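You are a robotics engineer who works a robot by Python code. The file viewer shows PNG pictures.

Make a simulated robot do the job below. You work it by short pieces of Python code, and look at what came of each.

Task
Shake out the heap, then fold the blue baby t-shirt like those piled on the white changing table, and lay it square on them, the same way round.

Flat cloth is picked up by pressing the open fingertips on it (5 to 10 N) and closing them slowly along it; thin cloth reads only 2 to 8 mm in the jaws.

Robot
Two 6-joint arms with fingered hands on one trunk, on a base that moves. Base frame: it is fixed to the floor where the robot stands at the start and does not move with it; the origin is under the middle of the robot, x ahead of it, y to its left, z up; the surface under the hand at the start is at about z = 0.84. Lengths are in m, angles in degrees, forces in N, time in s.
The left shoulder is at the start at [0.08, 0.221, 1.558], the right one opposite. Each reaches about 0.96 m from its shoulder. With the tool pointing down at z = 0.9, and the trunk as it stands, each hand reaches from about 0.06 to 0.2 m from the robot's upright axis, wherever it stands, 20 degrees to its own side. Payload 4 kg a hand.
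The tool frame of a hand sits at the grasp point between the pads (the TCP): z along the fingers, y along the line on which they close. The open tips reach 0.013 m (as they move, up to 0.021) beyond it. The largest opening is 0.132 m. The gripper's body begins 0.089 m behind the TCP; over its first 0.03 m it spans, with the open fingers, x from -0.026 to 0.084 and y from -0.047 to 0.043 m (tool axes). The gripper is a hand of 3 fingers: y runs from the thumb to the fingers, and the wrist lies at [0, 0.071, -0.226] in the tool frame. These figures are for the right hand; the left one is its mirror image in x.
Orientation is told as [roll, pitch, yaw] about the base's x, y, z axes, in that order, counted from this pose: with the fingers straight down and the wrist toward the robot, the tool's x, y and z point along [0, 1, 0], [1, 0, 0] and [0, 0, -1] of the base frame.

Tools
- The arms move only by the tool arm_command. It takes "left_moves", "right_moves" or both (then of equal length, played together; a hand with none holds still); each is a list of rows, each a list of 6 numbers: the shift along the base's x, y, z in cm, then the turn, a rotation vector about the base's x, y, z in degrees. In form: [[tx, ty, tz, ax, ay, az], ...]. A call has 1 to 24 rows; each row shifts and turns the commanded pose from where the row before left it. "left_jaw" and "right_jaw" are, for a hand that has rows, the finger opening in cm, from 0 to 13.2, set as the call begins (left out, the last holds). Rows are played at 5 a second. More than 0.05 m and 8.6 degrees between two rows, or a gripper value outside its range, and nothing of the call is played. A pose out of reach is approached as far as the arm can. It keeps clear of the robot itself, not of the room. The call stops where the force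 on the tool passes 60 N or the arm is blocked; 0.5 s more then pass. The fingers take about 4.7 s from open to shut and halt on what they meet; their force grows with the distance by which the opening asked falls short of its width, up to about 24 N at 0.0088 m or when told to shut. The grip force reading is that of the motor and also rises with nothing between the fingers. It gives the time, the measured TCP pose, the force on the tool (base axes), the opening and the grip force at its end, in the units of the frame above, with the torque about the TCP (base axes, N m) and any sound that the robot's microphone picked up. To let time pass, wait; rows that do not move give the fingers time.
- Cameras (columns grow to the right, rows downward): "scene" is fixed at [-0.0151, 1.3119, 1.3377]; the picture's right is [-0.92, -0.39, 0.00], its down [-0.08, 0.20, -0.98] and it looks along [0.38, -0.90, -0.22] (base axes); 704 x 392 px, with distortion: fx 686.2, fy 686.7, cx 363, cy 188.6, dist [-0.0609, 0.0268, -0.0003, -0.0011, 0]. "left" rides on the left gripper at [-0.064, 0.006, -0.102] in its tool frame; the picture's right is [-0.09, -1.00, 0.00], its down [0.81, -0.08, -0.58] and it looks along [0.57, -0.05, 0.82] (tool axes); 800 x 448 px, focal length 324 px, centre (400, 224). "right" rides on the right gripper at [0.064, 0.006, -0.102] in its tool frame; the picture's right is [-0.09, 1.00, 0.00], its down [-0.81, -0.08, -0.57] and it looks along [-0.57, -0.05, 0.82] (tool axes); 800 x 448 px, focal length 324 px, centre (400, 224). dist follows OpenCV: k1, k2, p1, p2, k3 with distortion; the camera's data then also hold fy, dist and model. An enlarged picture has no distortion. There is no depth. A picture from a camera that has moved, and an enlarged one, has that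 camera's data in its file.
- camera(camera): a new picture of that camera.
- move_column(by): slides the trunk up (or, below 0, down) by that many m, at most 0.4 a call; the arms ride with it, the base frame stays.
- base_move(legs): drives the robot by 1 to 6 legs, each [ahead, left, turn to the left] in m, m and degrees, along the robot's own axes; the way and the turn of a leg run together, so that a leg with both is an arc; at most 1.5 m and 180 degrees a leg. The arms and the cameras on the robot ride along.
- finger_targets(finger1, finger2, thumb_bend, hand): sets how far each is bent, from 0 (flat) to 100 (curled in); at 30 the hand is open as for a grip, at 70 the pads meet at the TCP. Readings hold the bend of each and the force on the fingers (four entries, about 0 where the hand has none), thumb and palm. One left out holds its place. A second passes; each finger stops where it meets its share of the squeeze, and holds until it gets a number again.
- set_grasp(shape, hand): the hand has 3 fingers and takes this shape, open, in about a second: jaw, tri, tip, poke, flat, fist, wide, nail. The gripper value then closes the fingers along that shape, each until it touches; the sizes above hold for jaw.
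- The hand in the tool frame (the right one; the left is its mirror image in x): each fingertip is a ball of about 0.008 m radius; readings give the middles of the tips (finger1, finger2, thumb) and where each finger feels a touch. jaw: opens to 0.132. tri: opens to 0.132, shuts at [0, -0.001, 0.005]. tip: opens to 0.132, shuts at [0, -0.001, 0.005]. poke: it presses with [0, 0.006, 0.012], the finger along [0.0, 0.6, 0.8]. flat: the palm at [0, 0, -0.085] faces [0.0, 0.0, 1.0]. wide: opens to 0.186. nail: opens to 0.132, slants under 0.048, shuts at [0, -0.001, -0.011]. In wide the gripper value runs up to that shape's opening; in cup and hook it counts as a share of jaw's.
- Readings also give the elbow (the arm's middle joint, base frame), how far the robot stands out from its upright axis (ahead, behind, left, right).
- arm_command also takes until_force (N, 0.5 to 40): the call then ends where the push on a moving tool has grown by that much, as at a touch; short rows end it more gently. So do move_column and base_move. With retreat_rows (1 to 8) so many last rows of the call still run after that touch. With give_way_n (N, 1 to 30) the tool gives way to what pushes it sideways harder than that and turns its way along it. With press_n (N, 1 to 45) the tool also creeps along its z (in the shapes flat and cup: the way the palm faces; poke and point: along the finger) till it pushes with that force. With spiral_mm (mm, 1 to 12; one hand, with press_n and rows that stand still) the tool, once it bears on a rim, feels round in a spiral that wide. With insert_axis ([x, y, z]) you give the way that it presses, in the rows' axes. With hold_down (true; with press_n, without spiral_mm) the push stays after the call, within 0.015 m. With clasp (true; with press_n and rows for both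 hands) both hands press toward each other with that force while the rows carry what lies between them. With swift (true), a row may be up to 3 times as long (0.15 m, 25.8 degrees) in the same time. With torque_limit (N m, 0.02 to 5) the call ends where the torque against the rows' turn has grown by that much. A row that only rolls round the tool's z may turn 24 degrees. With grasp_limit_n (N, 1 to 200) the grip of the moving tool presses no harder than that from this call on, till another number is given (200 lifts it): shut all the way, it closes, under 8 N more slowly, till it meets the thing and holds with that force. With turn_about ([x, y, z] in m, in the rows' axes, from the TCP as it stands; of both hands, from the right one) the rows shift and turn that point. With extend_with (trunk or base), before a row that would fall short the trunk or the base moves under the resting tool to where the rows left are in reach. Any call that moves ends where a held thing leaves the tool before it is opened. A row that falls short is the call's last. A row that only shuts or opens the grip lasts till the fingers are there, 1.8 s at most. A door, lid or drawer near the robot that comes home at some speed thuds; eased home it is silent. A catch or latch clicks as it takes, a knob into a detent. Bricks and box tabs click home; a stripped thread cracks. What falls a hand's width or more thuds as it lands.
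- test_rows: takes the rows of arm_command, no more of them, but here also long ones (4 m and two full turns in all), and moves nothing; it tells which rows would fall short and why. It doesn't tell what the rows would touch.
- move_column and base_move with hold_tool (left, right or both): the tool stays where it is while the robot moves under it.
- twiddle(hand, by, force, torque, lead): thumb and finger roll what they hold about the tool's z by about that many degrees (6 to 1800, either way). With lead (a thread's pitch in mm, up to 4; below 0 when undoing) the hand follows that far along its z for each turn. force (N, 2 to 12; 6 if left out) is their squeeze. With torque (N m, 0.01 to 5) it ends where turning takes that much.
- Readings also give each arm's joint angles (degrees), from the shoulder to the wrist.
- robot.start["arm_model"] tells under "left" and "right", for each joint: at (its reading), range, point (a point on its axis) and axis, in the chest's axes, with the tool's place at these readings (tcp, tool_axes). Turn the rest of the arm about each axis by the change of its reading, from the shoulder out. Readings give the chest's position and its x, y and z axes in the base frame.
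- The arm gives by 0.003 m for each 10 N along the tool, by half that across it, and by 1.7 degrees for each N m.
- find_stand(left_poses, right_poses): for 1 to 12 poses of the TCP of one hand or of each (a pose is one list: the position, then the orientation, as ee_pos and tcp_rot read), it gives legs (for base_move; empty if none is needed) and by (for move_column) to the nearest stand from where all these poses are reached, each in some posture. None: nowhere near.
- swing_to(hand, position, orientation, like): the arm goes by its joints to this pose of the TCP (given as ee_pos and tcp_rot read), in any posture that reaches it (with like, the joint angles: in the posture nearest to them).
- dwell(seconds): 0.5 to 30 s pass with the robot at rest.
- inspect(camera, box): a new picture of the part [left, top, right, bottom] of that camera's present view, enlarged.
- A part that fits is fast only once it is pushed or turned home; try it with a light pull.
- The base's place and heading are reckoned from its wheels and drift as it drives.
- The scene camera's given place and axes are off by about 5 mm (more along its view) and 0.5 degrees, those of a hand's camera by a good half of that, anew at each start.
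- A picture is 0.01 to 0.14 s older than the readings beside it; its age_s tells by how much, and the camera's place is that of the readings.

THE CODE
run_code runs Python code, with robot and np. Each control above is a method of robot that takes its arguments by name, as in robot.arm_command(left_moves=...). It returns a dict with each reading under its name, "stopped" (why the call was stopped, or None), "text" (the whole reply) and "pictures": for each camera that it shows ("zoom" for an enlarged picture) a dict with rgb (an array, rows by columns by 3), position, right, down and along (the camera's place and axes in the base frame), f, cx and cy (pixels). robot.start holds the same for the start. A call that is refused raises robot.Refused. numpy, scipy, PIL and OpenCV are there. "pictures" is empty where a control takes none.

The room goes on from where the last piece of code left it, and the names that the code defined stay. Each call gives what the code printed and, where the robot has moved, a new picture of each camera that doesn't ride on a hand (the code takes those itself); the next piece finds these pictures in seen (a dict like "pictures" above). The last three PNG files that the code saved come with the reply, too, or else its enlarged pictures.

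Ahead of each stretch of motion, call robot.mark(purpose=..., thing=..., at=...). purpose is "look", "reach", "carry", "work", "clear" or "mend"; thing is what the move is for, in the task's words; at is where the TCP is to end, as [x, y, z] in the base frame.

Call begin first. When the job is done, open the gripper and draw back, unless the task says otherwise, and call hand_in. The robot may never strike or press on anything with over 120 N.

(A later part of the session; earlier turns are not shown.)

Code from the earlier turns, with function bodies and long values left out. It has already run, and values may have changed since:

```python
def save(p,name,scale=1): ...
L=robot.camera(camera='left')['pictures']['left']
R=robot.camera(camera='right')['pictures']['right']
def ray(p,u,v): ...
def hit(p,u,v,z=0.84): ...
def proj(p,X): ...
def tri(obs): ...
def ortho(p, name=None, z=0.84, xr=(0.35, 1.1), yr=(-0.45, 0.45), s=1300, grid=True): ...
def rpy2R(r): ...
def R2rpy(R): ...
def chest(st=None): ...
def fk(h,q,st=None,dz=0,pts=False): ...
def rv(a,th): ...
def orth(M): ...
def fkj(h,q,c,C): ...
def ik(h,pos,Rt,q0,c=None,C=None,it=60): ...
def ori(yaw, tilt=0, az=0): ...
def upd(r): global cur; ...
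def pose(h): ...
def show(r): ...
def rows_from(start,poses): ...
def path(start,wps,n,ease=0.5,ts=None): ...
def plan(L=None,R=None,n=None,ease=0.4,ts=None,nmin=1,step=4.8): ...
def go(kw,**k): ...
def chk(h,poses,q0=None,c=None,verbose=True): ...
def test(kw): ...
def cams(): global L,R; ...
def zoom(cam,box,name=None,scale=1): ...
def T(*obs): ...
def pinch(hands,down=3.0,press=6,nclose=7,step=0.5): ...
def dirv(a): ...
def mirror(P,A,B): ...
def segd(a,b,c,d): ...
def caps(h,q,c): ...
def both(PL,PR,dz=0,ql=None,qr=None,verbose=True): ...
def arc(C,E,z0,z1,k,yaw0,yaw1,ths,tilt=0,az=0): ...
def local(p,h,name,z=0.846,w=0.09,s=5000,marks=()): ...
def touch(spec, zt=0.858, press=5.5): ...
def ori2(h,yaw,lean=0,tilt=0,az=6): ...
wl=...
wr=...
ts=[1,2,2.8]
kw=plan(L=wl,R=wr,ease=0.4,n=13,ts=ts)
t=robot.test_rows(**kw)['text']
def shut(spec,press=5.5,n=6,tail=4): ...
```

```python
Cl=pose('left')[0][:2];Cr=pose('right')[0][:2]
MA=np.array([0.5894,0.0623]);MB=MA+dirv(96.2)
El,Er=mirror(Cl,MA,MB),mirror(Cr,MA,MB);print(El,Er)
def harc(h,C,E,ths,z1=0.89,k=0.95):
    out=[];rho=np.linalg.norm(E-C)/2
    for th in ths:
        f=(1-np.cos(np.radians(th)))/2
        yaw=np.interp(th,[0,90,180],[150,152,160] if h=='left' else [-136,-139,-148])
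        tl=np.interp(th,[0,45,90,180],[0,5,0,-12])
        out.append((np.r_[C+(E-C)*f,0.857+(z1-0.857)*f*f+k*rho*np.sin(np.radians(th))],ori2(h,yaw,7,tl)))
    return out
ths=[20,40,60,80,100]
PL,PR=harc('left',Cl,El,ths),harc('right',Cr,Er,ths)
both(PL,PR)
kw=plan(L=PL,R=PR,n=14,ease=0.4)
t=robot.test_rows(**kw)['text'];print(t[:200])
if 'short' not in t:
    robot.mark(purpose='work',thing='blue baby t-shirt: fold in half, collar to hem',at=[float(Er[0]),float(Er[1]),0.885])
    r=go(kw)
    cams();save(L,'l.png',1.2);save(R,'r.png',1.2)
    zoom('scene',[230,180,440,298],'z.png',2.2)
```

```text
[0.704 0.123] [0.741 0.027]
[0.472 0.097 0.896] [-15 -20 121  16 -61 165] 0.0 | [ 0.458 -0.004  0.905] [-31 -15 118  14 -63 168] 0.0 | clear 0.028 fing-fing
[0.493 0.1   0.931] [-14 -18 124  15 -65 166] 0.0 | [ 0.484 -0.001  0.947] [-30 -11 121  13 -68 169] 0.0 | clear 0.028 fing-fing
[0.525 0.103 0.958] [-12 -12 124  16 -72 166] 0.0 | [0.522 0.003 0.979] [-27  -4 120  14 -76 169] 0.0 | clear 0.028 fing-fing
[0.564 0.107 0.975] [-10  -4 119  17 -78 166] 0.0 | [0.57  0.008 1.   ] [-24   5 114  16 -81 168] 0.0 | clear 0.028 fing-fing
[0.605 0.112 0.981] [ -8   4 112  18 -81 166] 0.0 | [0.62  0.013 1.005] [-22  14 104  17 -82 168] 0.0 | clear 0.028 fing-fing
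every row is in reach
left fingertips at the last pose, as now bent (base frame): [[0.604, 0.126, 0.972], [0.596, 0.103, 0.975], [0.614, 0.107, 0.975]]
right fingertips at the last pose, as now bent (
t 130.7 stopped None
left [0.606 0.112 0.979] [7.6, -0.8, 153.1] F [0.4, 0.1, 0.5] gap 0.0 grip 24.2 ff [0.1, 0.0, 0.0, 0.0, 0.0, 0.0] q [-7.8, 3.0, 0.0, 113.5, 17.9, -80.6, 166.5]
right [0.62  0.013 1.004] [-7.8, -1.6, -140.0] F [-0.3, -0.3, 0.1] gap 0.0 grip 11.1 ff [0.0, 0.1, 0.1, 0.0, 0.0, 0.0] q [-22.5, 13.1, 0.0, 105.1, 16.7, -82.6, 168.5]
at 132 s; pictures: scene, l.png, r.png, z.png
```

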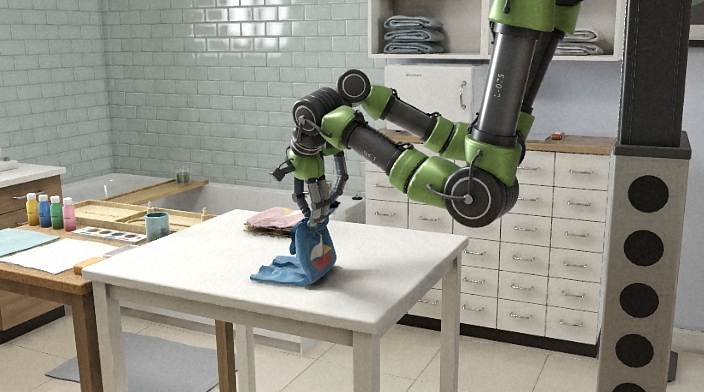

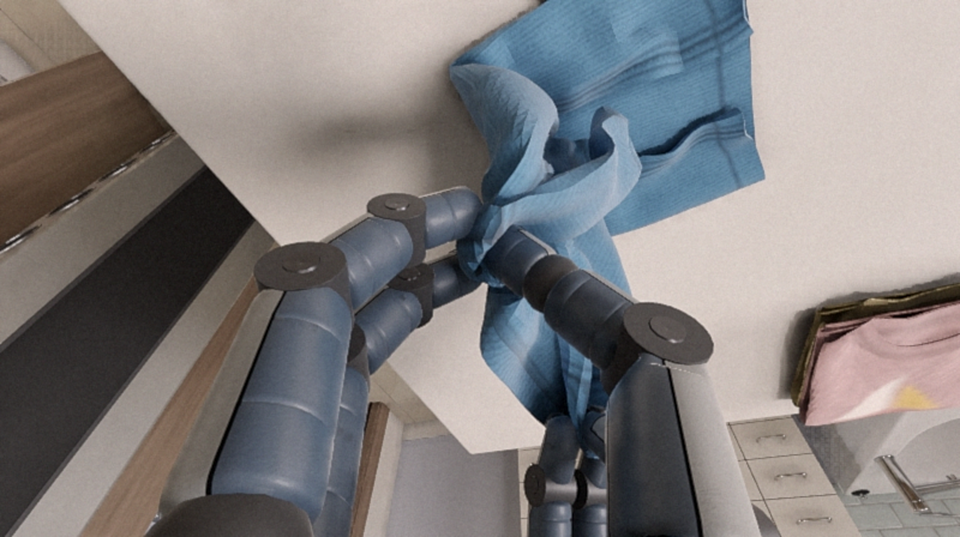

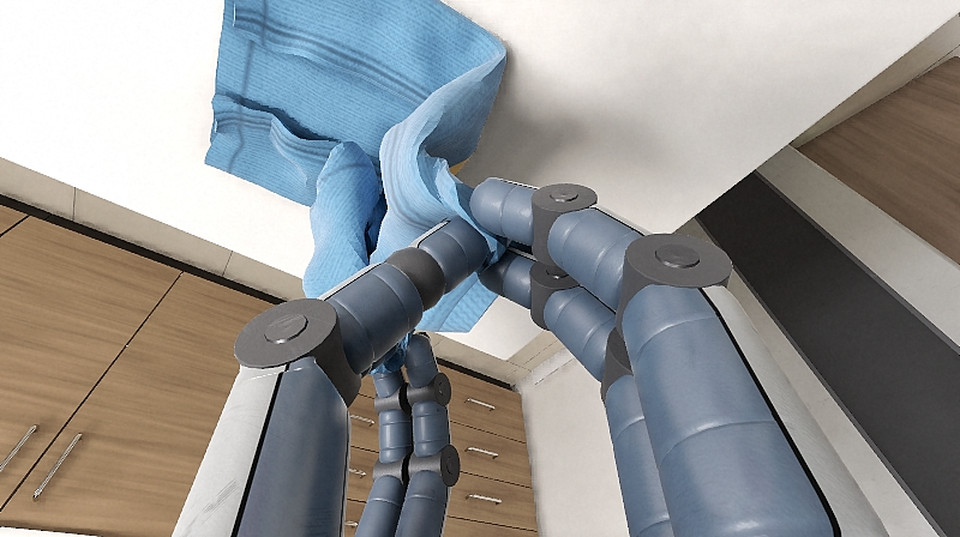

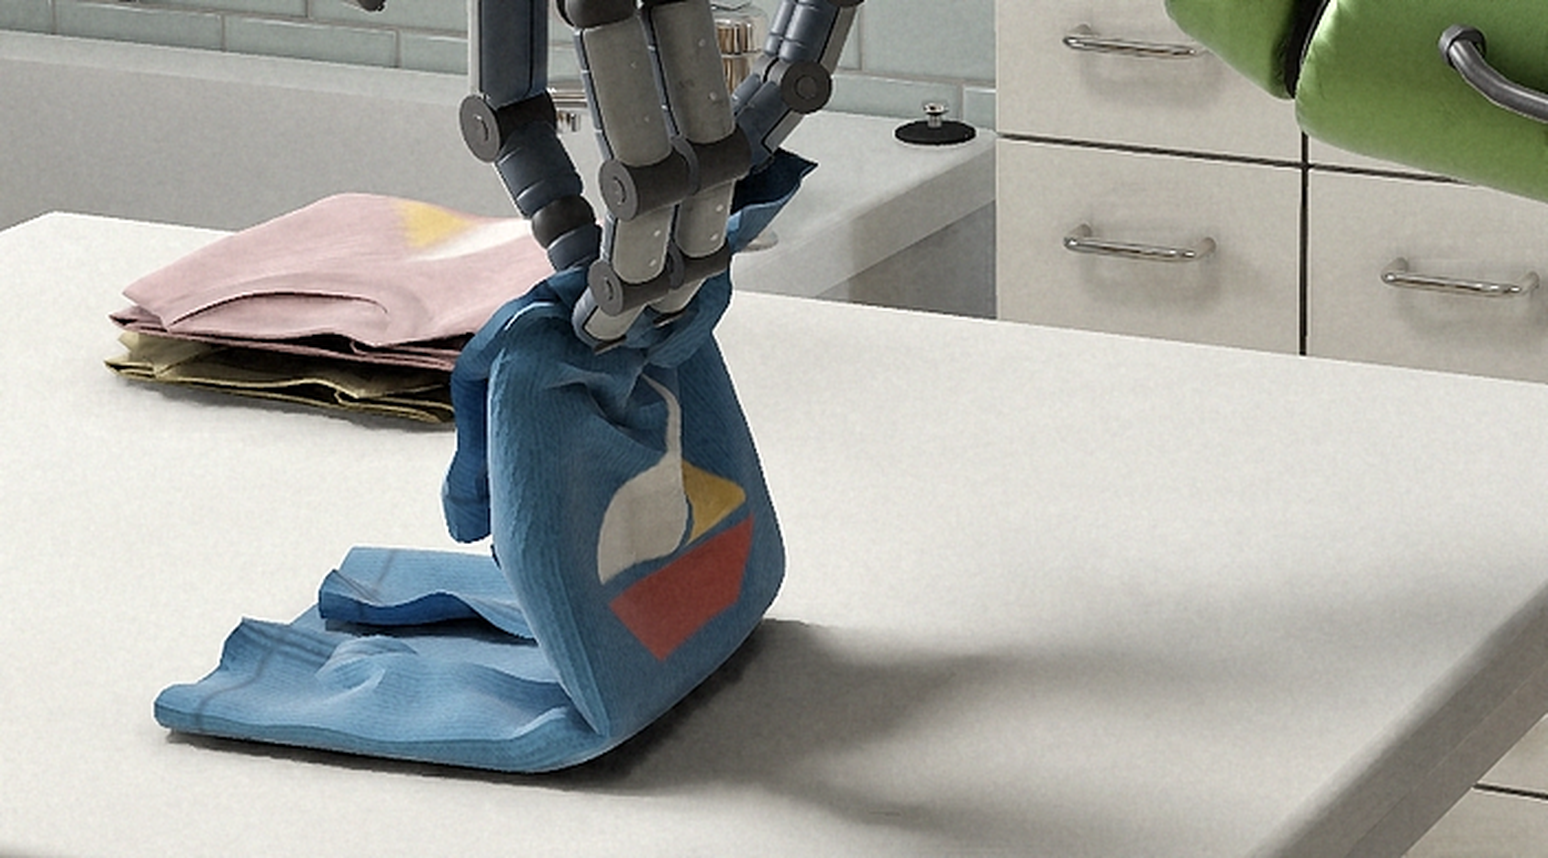

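```python
El2=El+np.array([-0.001,0.008]);Er2=Er+np.array([0.0,-0.002])
ths=[120,140,160,180]
PL,PR=harc('left',Cl,El2,ths,z1=0.888,k=0.85),harc('right',Cr,Er2,ths,z1=0.885,k=0.85)
both(PL,PR)
kw=plan(L=PL,R=PR,n=13,ease=0.5)
t=robot.test_rows(**kw)['text'];print(t[:200])
if 'short' not in t:
    r=go(kw)
    cams();save(L,'l.png',1.2);save(R,'r.png',1.2)
    zoom('scene',[220,200,380,290],'z.png',2.2)
```

```text
[0.643 0.122 0.963] [ -6  10 103  19 -79 166] 0.0 | [0.668 0.017 0.98 ] [-20  20  91  18 -78 167] 0.0 | clear 0.035 fing-fing
[0.675 0.127 0.947] [ -5  15  93  19 -77 166] 0.0 | [0.706 0.021 0.959] [-19  27  77  18 -73 167] 0.0 | clear 0.037 fing-fing
[0.695 0.13  0.921] [ -4  19  83  19 -74 166] 0.0 | [0.732 0.024 0.926] [-19  33  62  18 -67 166] 0.0 | clear 0.039 fing-fing
[0.703 0.131 0.888] [ -4  21  74  18 -70 166] 0.0 | [0.741 0.025 0.885] [-19  38  47  19 -59 165] 0.0 | clear 0.039 fing-fing
every row is in reach
left fingertips at the last pose, as now bent (base frame): [[0.697, 0.143, 0.881], [0.693, 0.12, 0.886], [0.71, 0.127, 0.883]]
right fingertips at the last pose, as now bent (ba
t 135.0 stopped None
left [0.702 0.13  0.887] [12.2, -11.0, 159.3] F [0.9, 0.0, 1.3] gap 0.0 grip 24.0 ff [0.1, 0.1, 0.1, 0.1, 0.0, 0.0] q [-4.1, 20.6, 0.0, 75.5, 18.1, -70.6, 166.6]
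right [0.74  0.025 0.885] [-12.3, -10.7, -147.5] F [0.4, 0.2, 0.8] gap 0.0 grip 10.8 ff [0.0, 0.1, 0.0, 0.1, 0.1, 0.0] q [-18.8, 36.0, 0.0, 50.0, 18.5, -60.0, 166.1]
at 135 s; pictures: scene, l.png, r.png, z.png
```

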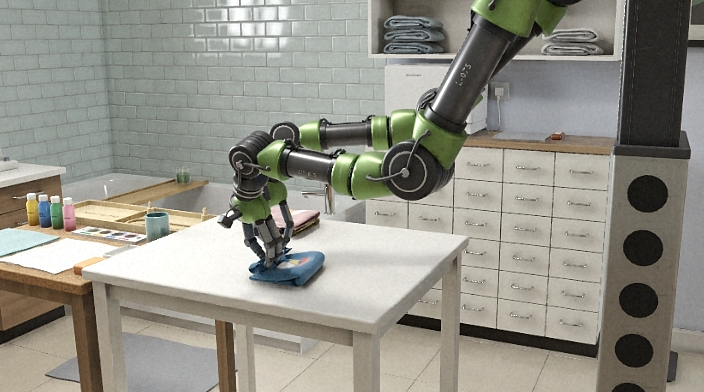

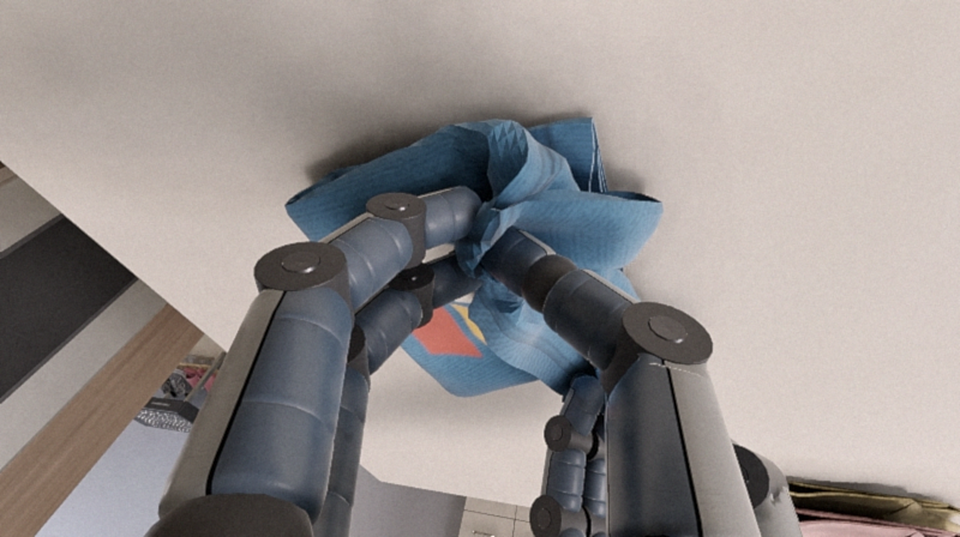

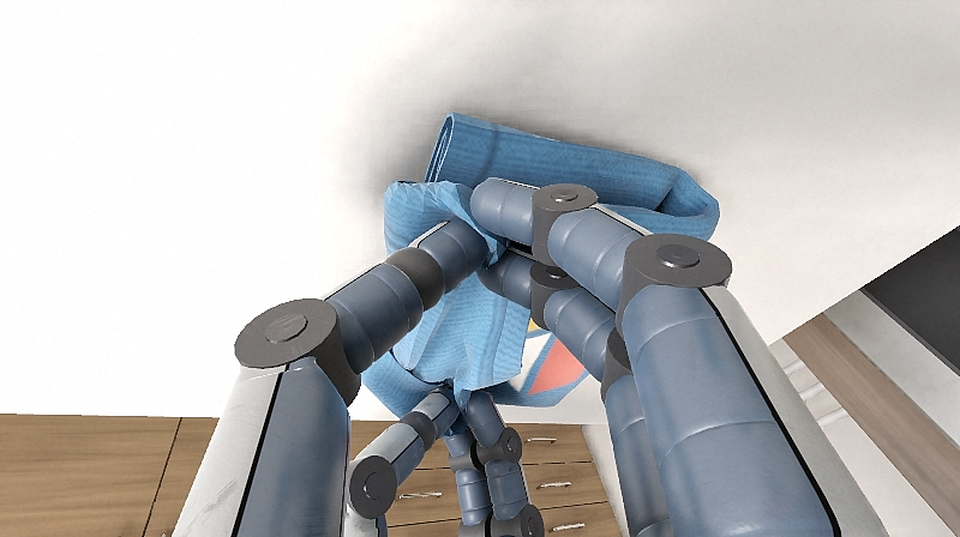

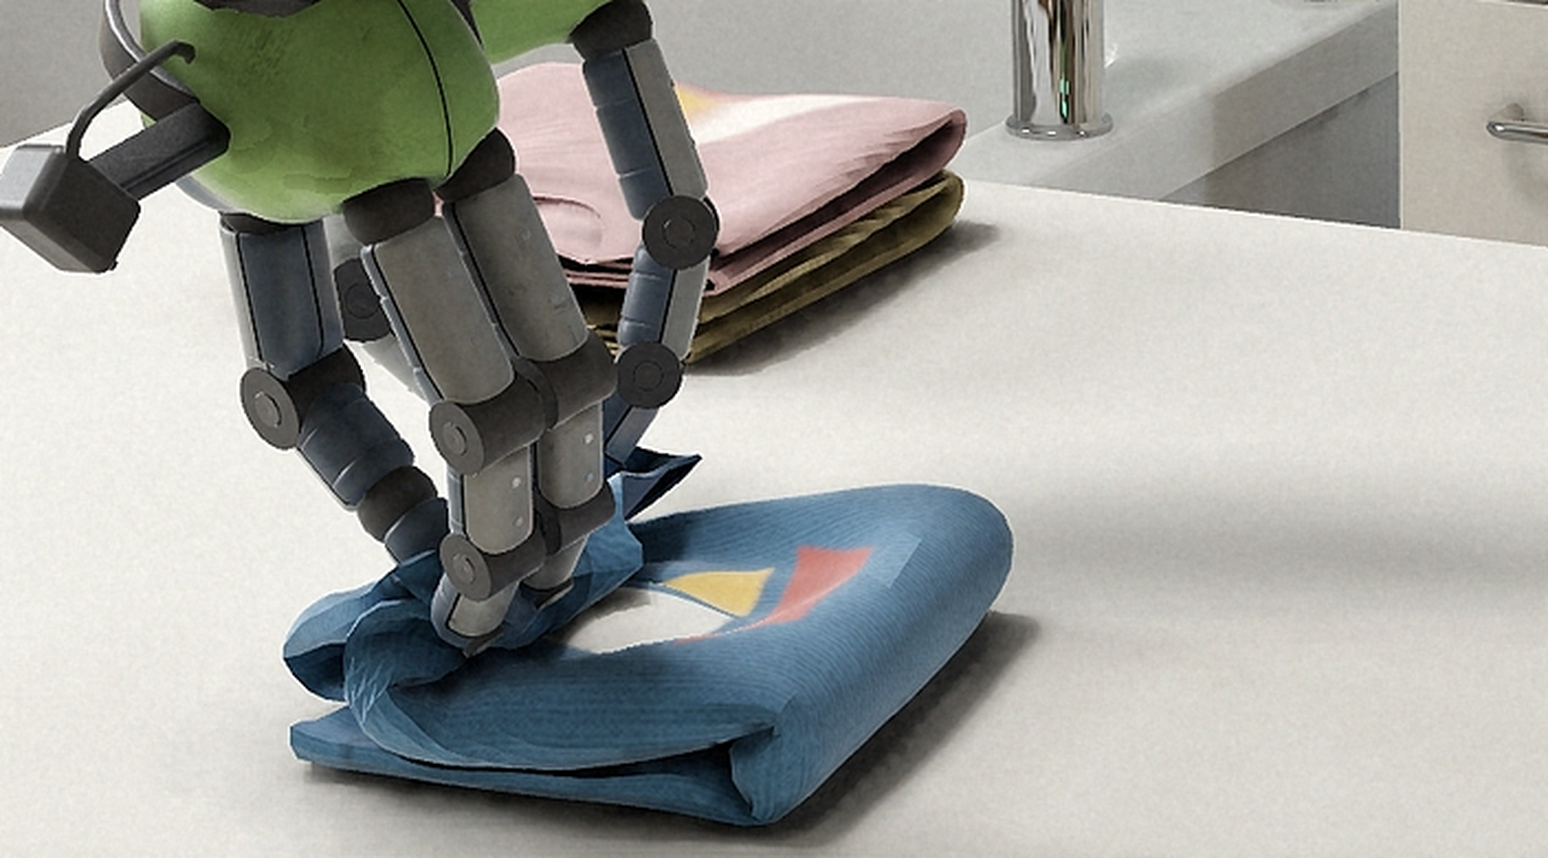

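```python
ZS10=zoom('scene',[240,240,335,293],'c.png',2.2)
ZL8=zoom('left',[220,80,580,340],'a.png',1.9);ZR8=zoom('right',[280,80,620,360],'b.png',1.9)
Zs=zoom('scene',[220,200,380,290])
print('scene near-left fold corner',hit(Zs,770/2.2,822/2.2,0.841),'hem corner',hit(Zs,297/2.2,755/2.2,0.843),'far fold',hit(Zs,1012/2.2,545/2.2,0.86))
print('L fold left',hit(L,287/1.2,207/1.2,0.86),'hem',hit(L,592/1.2,120/1.2,0.845),'far fold',hit(L,455/1.2,395/1.2,0.865),'sleeve',hit(L,660/1.2,207/1.2,0.862))
print('R fold right',hit(R,718/1.2,212/1.2,0.86),'hem',hit(R,450/1.2,114/1.2,0.845),'far fold',hit(R,575/1.2,395/1.2,0.862))
```

```text
scene near-left fold corner [0.619 0.149 0.841] hem corner [0.731 0.158 0.843] far fold [0.629 0.012 0.86 ]
L fold left [0.61  0.136 0.86 ] hem [0.735 0.146 0.845] far fold [ 0.64  -0.012  0.865] sleeve [0.755 0.122 0.862]
R fold right [ 0.632 -0.005  0.86 ] hem [0.753 0.004 0.845] far fold [0.595 0.148 0.862]
at 135 s; pictures: c.png, a.png, b.png
```

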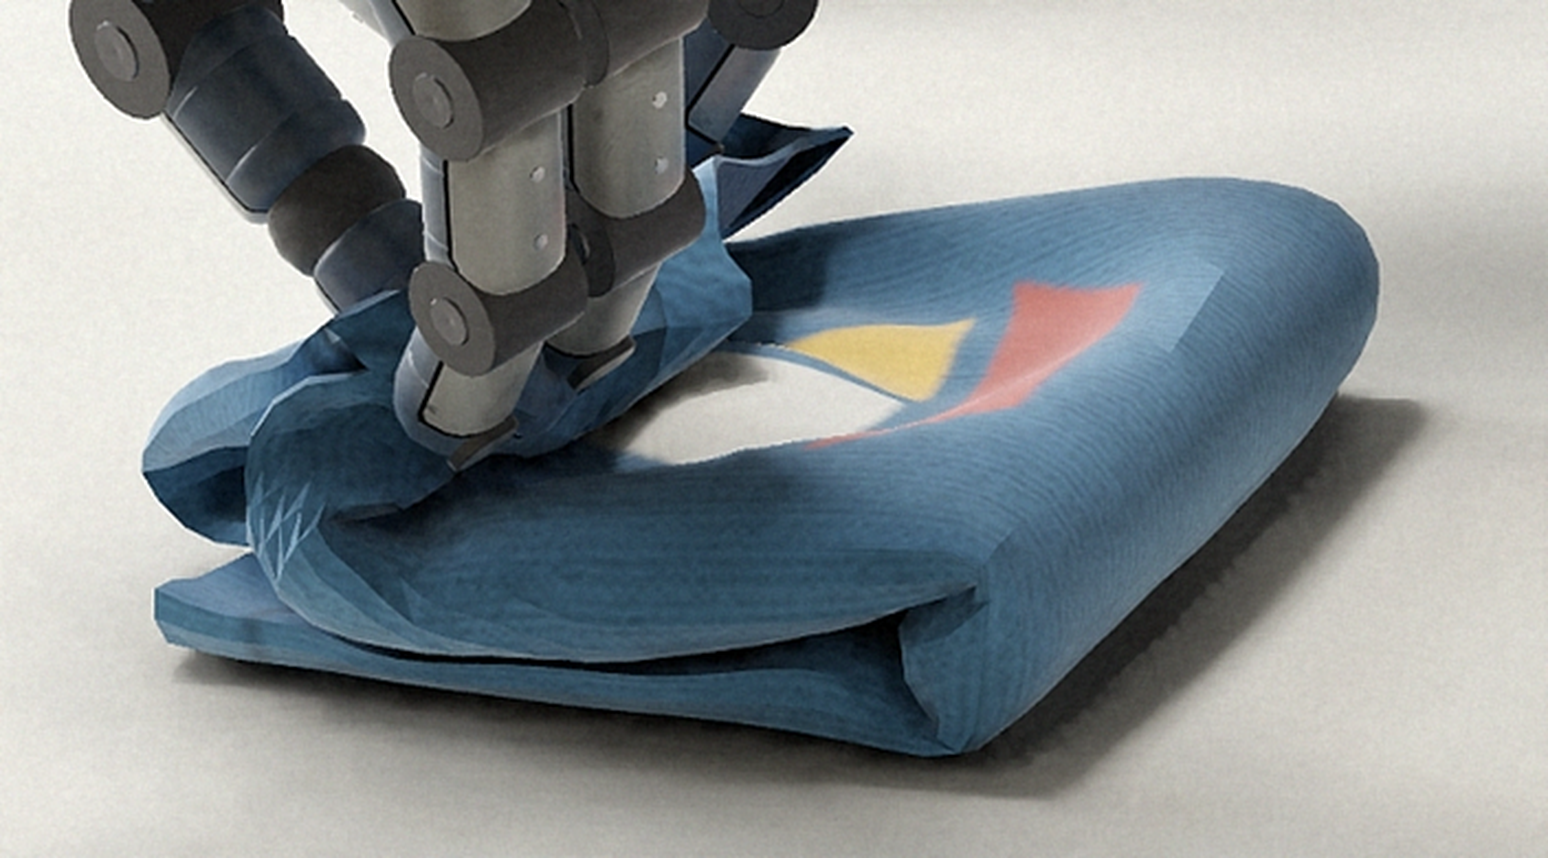

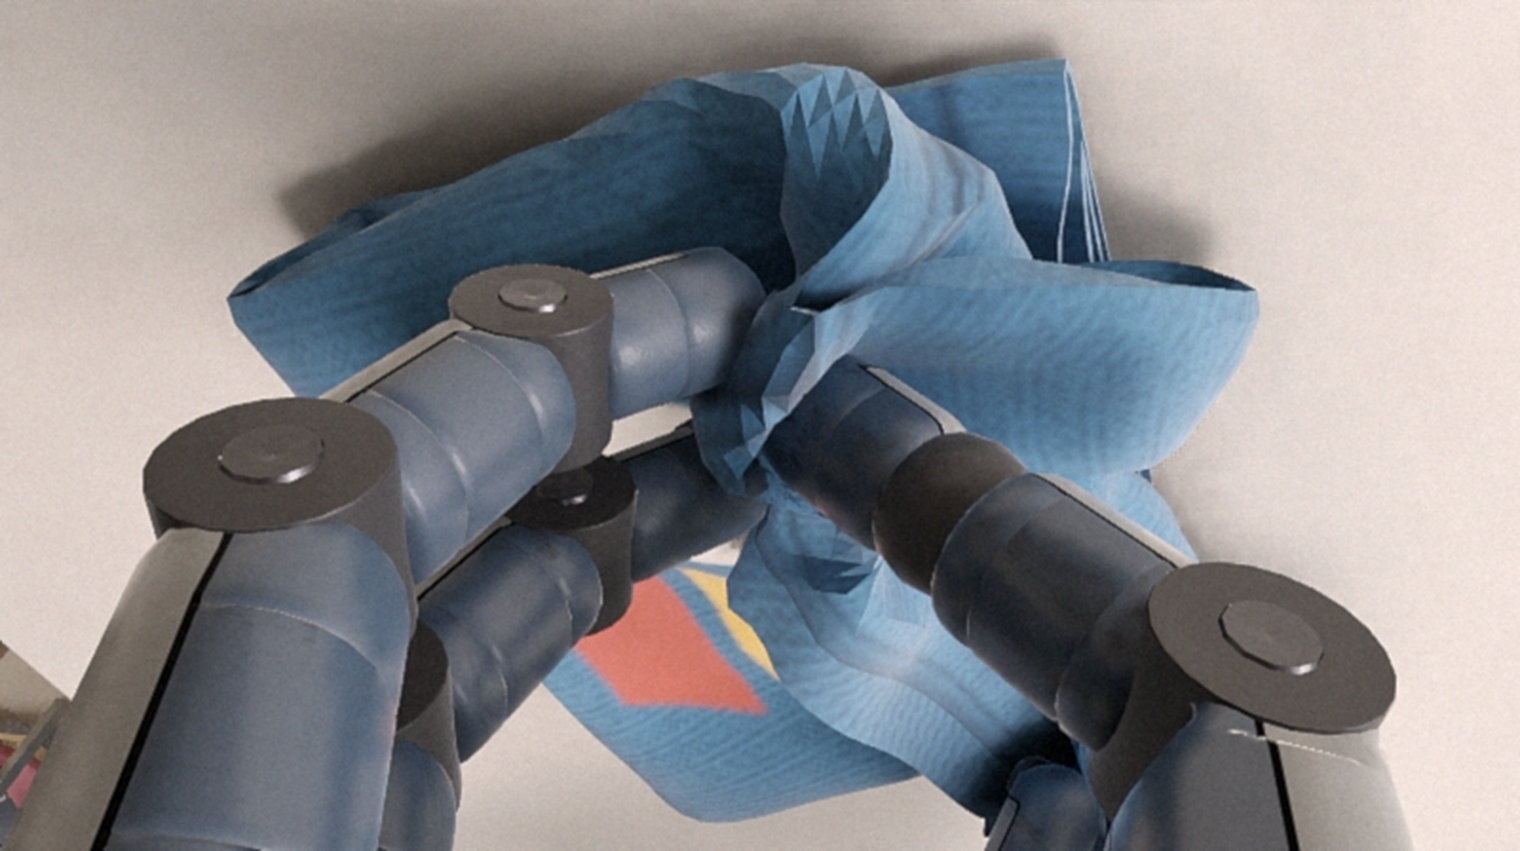

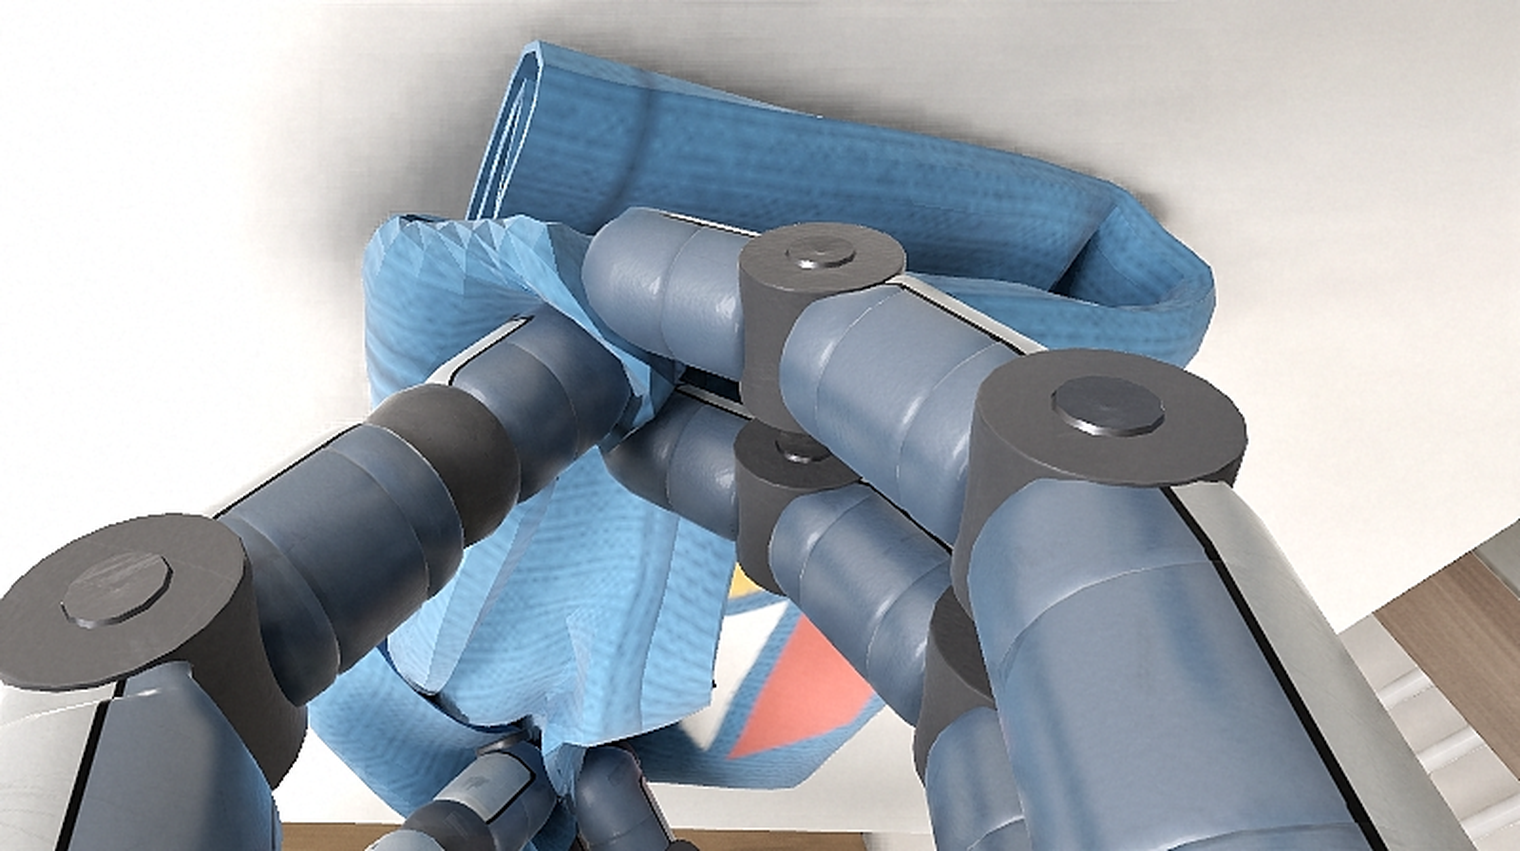

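```python
def onaxis(x,v): return np.array([x,0.0623+(x-0.5894)*0.1086+v/0.994])
def PR_(x,z,tl,yaw): return (np.r_[onaxis(x,-0.053),z],ori2('right',yaw,7,tl))
def PL_(x,z,tl,yaw): return (np.r_[onaxis(x,0.055),z],ori2('left',yaw,7,tl))
wr=[PR_(0.718,0.945,-10,-145),PR_(0.66,0.987,-5,-141),PR_(0.59,0.985,0,-139),PR_(0.535,0.942,3,-137)]
wl=[PL_(0.685,0.935,-10,157),PL_(0.635,0.967,-5,154),PL_(0.578,0.963,0,152),PL_(0.535,0.926,3,151)]
both(wl,wr)
kw=plan(L=wl,R=wr,n=14,ease=0.4)
t=robot.test_rows(**kw)['text'];print(t[:200])
if 'short' not in t:
    robot.mark(purpose='mend',thing='blue baby t-shirt: move the half fold back to the middle',at=[0.695,0.02,0.91])
    r=go(kw)
    cams();save(L,'l.png',1.2);save(R,'r.png',1.2)
    Zs=zoom('scene',[230,190,420,297],'z.png',2.2)
```

```text
[0.685 0.128 0.935] [ -4  18  87  19 -78 166] 0.0 | [0.718 0.023 0.945] [-19  31  69  18 -72 167] 0.0 | clear 0.037 fing-fing
[0.635 0.123 0.967] [ -5   9 104  19 -82 166] 0.0 | [0.66  0.017 0.987] [-20  20  92  18 -80 167] 0.0 | clear 0.036 fing-fing
[0.578 0.116 0.963] [ -8  -2 116  18 -78 164] 0.0 | [0.59  0.009 0.985] [-23   7 109  17 -79 167] 0.0 | clear 0.036 fing-fing
[0.535 0.112 0.926] [-10 -12 118  18 -68 162] 0.0 | [0.535 0.003 0.942] [-26  -4 114  16 -70 165] 0.0 | clear 0.036 fing-fing
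every row is in reach
left fingertips at the last pose, as now bent (base frame): [[0.534, 0.125, 0.919], [0.525, 0.103, 0.922], [0.543, 0.107, 0.924]]
right fingertips at the last pose, as now bent (
t 138.5 stopped None
left [0.535 0.111 0.926] [5.5, 2.3, 151.0] F [0.6, 0.6, 0.3] gap 0.0 grip 24.2 ff [0.0, 0.1, 0.1, 0.0, 0.0, 0.0] q [-10.0, -11.7, 0.0, 118.8, 18.1, -68.3, 162.2]
right [0.535 0.003 0.943] [-5.5, 2.4, -137.1] F [0.3, -0.4, 0.5] gap 0.0 grip 10.7 ff [0.0, 0.1, 0.0, 0.0, 0.0, 0.0] q [-26.2, -4.0, 0.0, 114.2, 16.3, -70.4, 165.2]
at 139 s; pictures: scene, l.png, r.png, z.png
```

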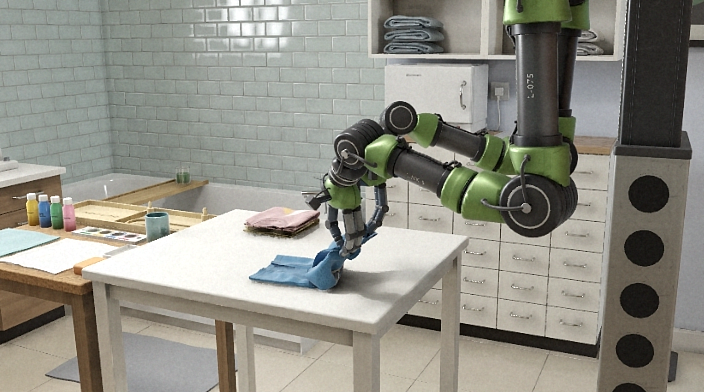

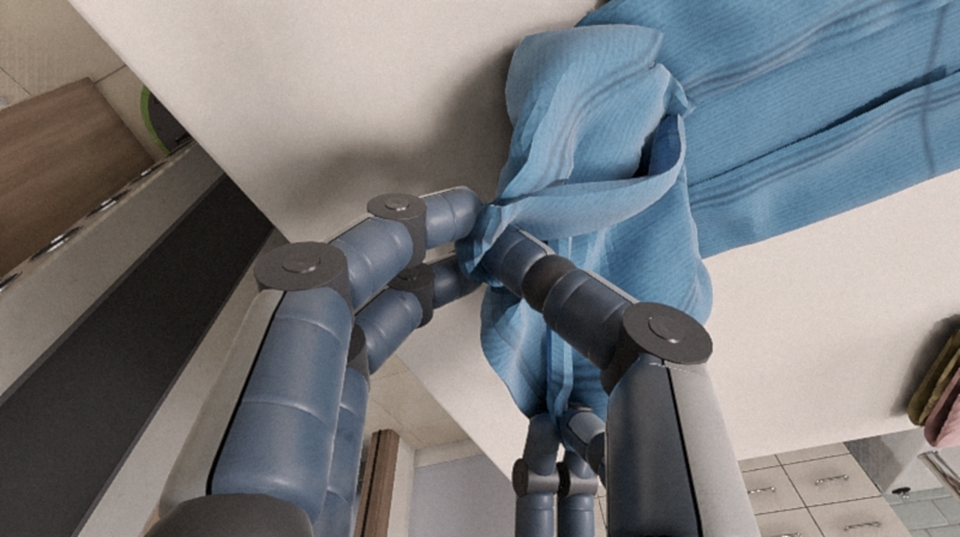

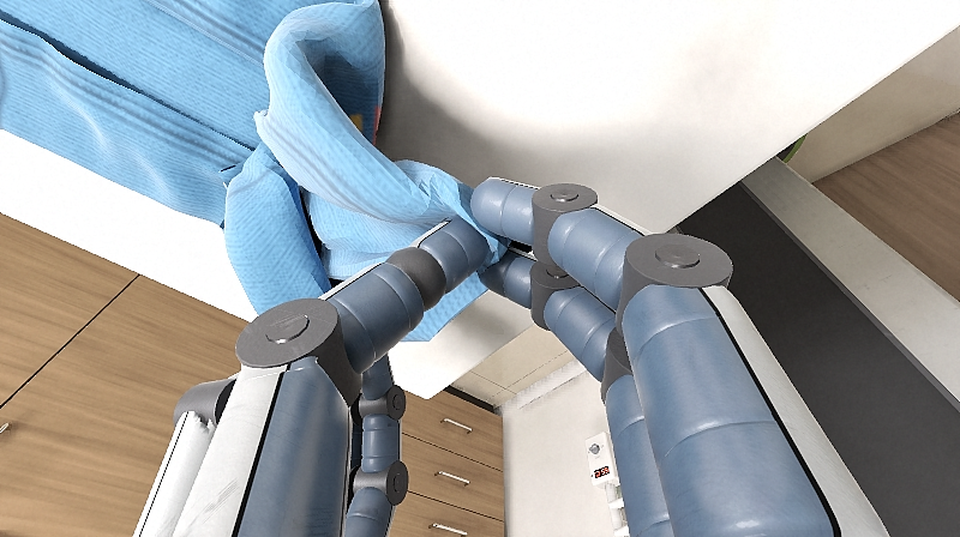

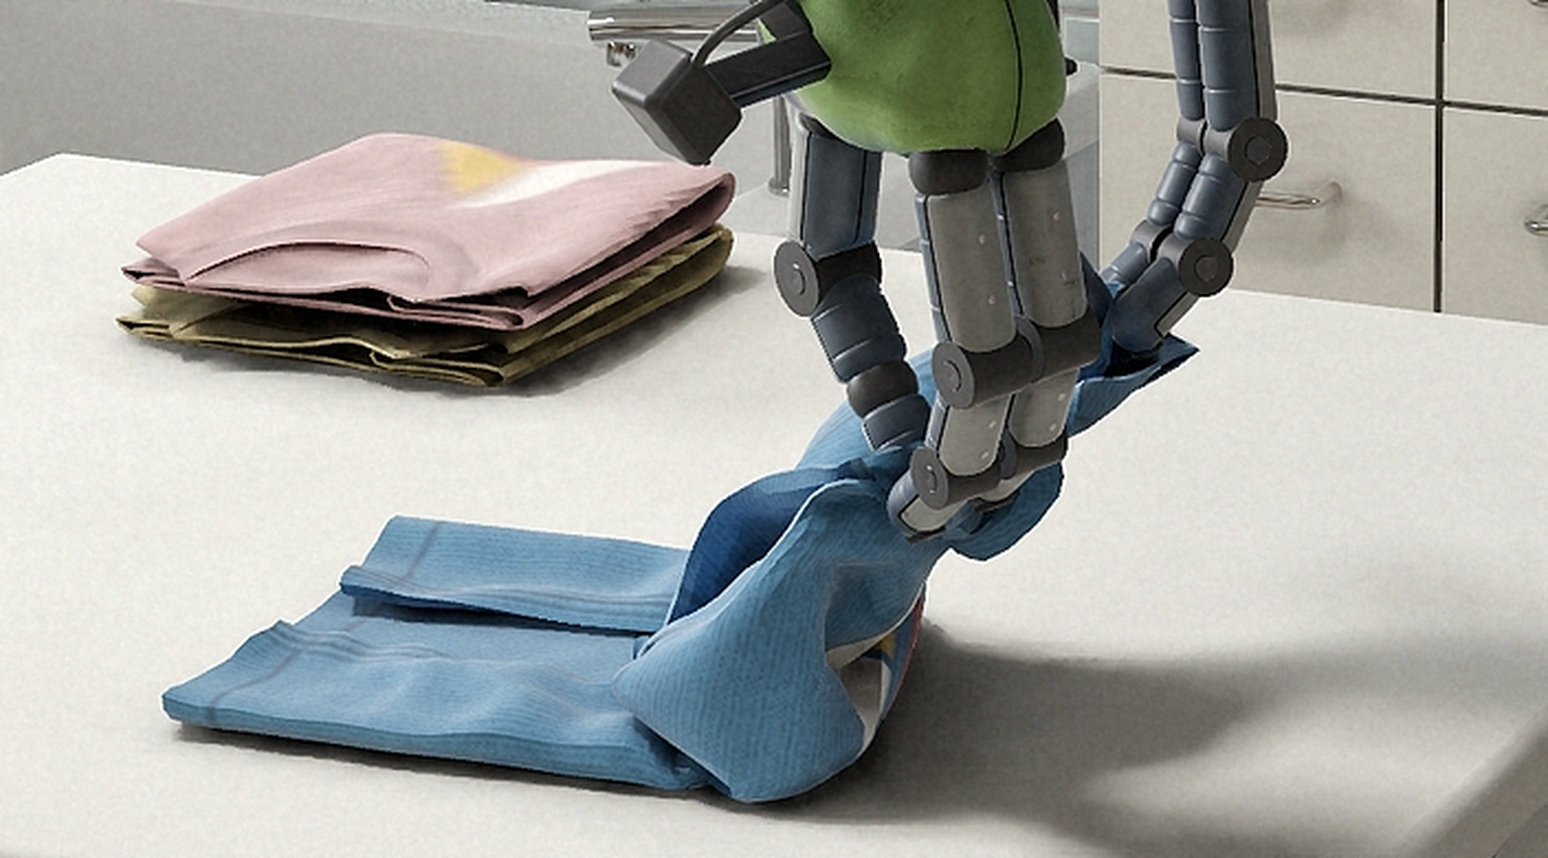

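```python
wr=[PR_(0.565,0.965,-4,-138),PR_(0.61,0.972,-13,-140),PR_(0.65,0.958,-22,-143),PR_(0.678,0.935,-28,-146)]
wl=[PL_(0.557,0.946,-4,151),PL_(0.592,0.952,-13,153),PL_(0.625,0.941,-22,155),PL_(0.648,0.923,-28,157)]
both(wl,wr)
kw=plan(L=wl,R=wr,n=12,ease=0.4)
t=robot.test_rows(**kw)['text'];print(t[:200])
if 'short' not in t:
    r=go(kw)
    cams();save(L,'l.png',1.2);save(R,'r.png',1.2)
    Zs=zoom('scene',[230,200,390,290],'z.png',2.2)
```

```text
[0.557 0.114 0.946] [ -8  -3 114  20 -79 164] 0.0 | [0.565 0.006 0.965] [-24   6 108  18 -80 167] 0.0 | clear 0.035 fing-fing
[0.592 0.118 0.952] [ -6   7 104  21 -87 168] 0.0 | [0.61  0.011 0.972] [-21  17  94  20 -86 170] 0.0 | clear 0.036 fing-fing
[0.625 0.121 0.941] [ -4  17  89  22 -90 170] 0.0 | [0.65  0.016 0.958] [-19  28  75  21 -86 171] 0.0 | clear 0.036 fing-fing
[0.648 0.124 0.923] [ -4  23  75  22 -88 170] 0.0 | [0.678 0.019 0.935] [-18  37  55  21 -81 171] 0.0 | clear 0.037 fing-fing
every row is in reach
left fingertips at the last pose, as now bent (base frame): [[0.642, 0.137, 0.917], [0.638, 0.115, 0.924], [0.654, 0.12, 0.916]]
right fingertips at the last pose, as now bent (b
t 141.7 stopped None
left [0.648 0.124 0.923] [21.1, -23.9, 154.2] F [1.0, -0.4, 0.6] gap 0.0 grip 23.8 ff [0.2, 0.1, 0.0, 0.0, 0.0, 0.0] q [-3.6, 22.1, 0.0, 77.7, 21.6, -89.0, 170.9]
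right [0.678 0.019 0.935] [-20.7, -24.4, -142.8] F [0.8, 0.0, 0.3] gap 0.0 grip 10.7 ff [0.0, 0.0, 0.0, 0.1, 0.1, 0.1] q [-18.7, 35.4, 0.0, 58.1, 20.6, -82.2, 171.9]
at 142 s; pictures: scene, l.png, r.png, z.png
```

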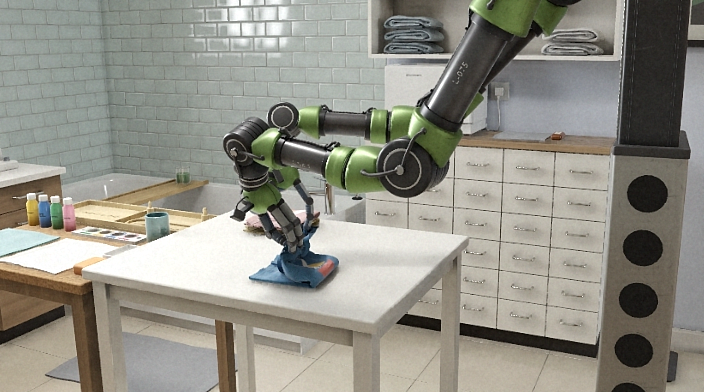

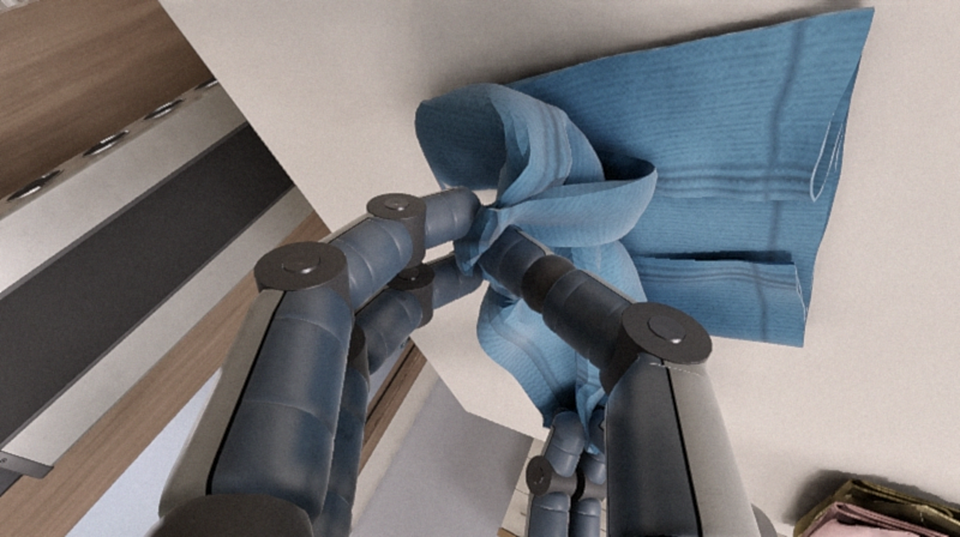

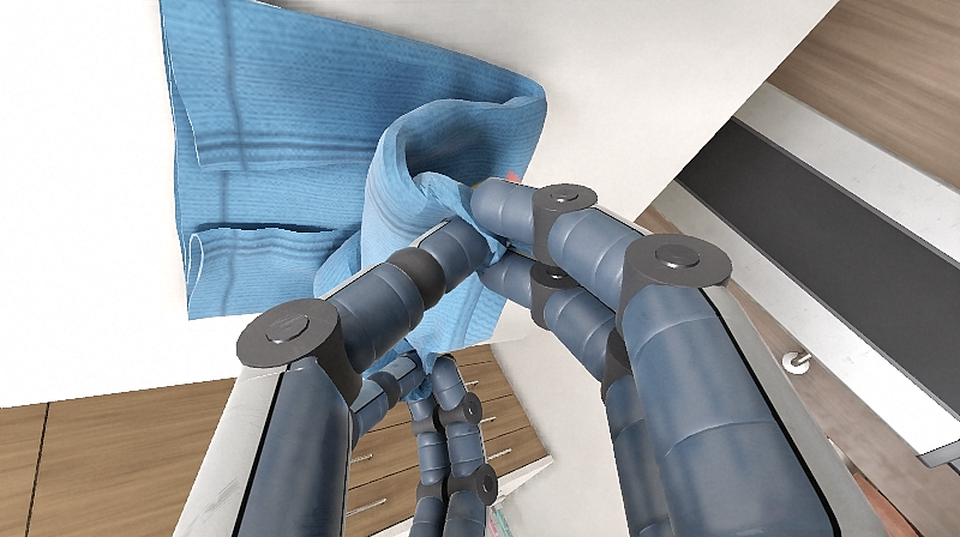

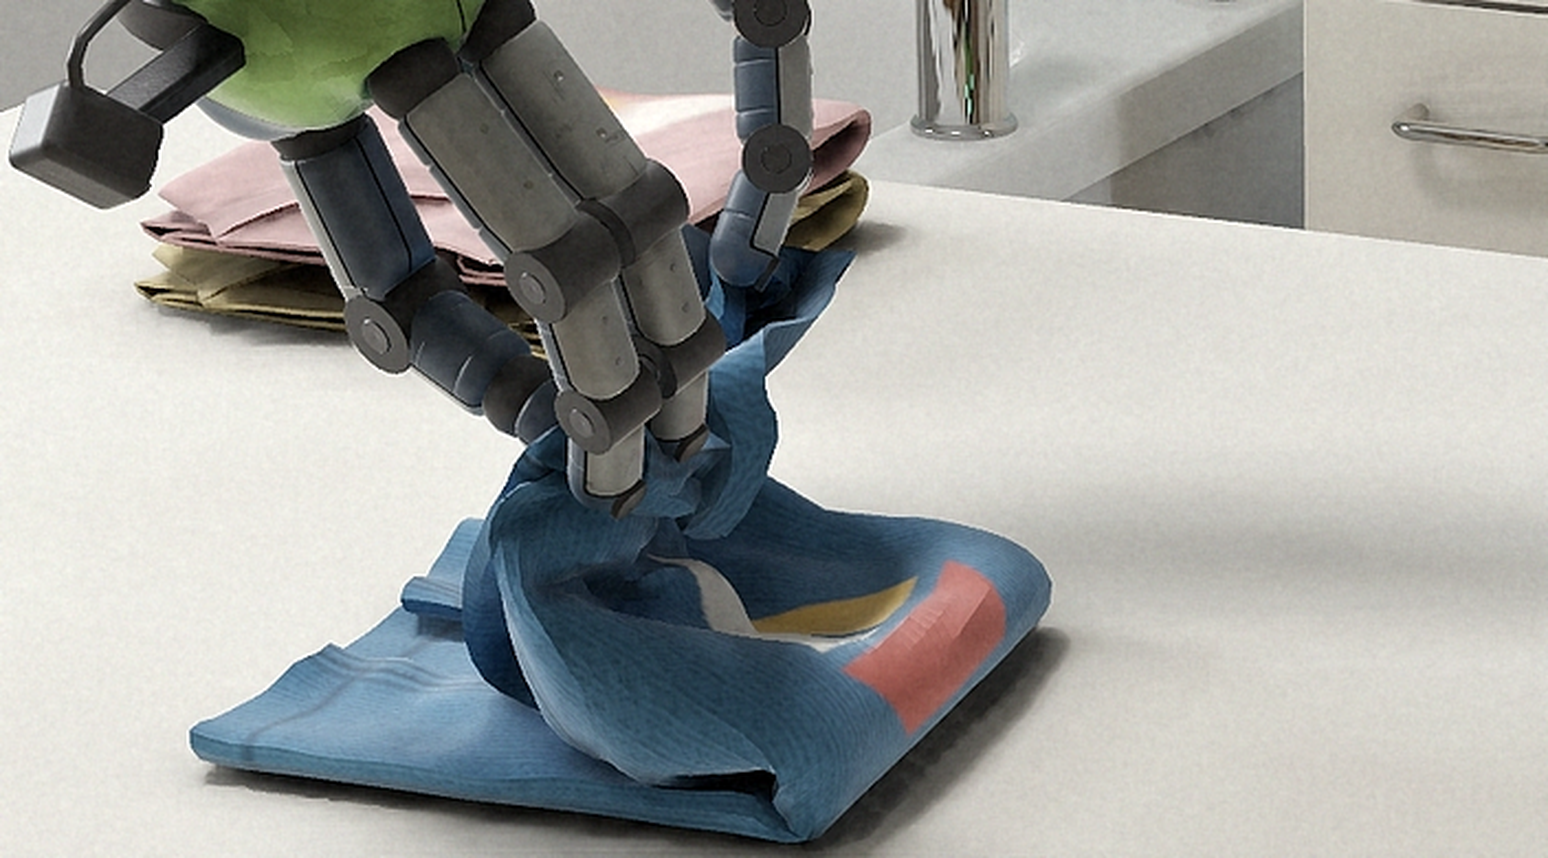

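```python
print('scene near-left fold corner',hit(Zs,810/2.2,842/2.2,0.841),'hem corner',hit(Zs,197/2.2,760/2.2,0.843),'far fold',hit(Zs,1050/2.2,590/2.2,0.853))
print('R fold right',hit(R,546/1.2,98/1.2,0.853),'hem L',hit(R,188/1.2,318/1.2,0.845))
print('L hem',hit(L,872/1.2,10/1.2,0.845),hit(L,803/1.2,345/1.2,0.845))
ortho(R,'a.png',z=0.85,xr=(0.55,0.80),yr=(-0.05,0.2),s=4000);ortho(L,'b.png',z=0.85,xr=(0.55,0.80),yr=(-0.05,0.2),s=4000);
```

```text
scene near-left fold corner [0.587 0.148 0.841] hem corner [0.731 0.161 0.843] far fold [0.596 0.01  0.853]
R fold right [ 0.607 -0.011  0.853] hem L [0.74  0.159 0.845]
L hem [0.735 0.147 0.845] [ 0.751 -0.006  0.845]
at 142 s; pictures: a.png, b.png
```

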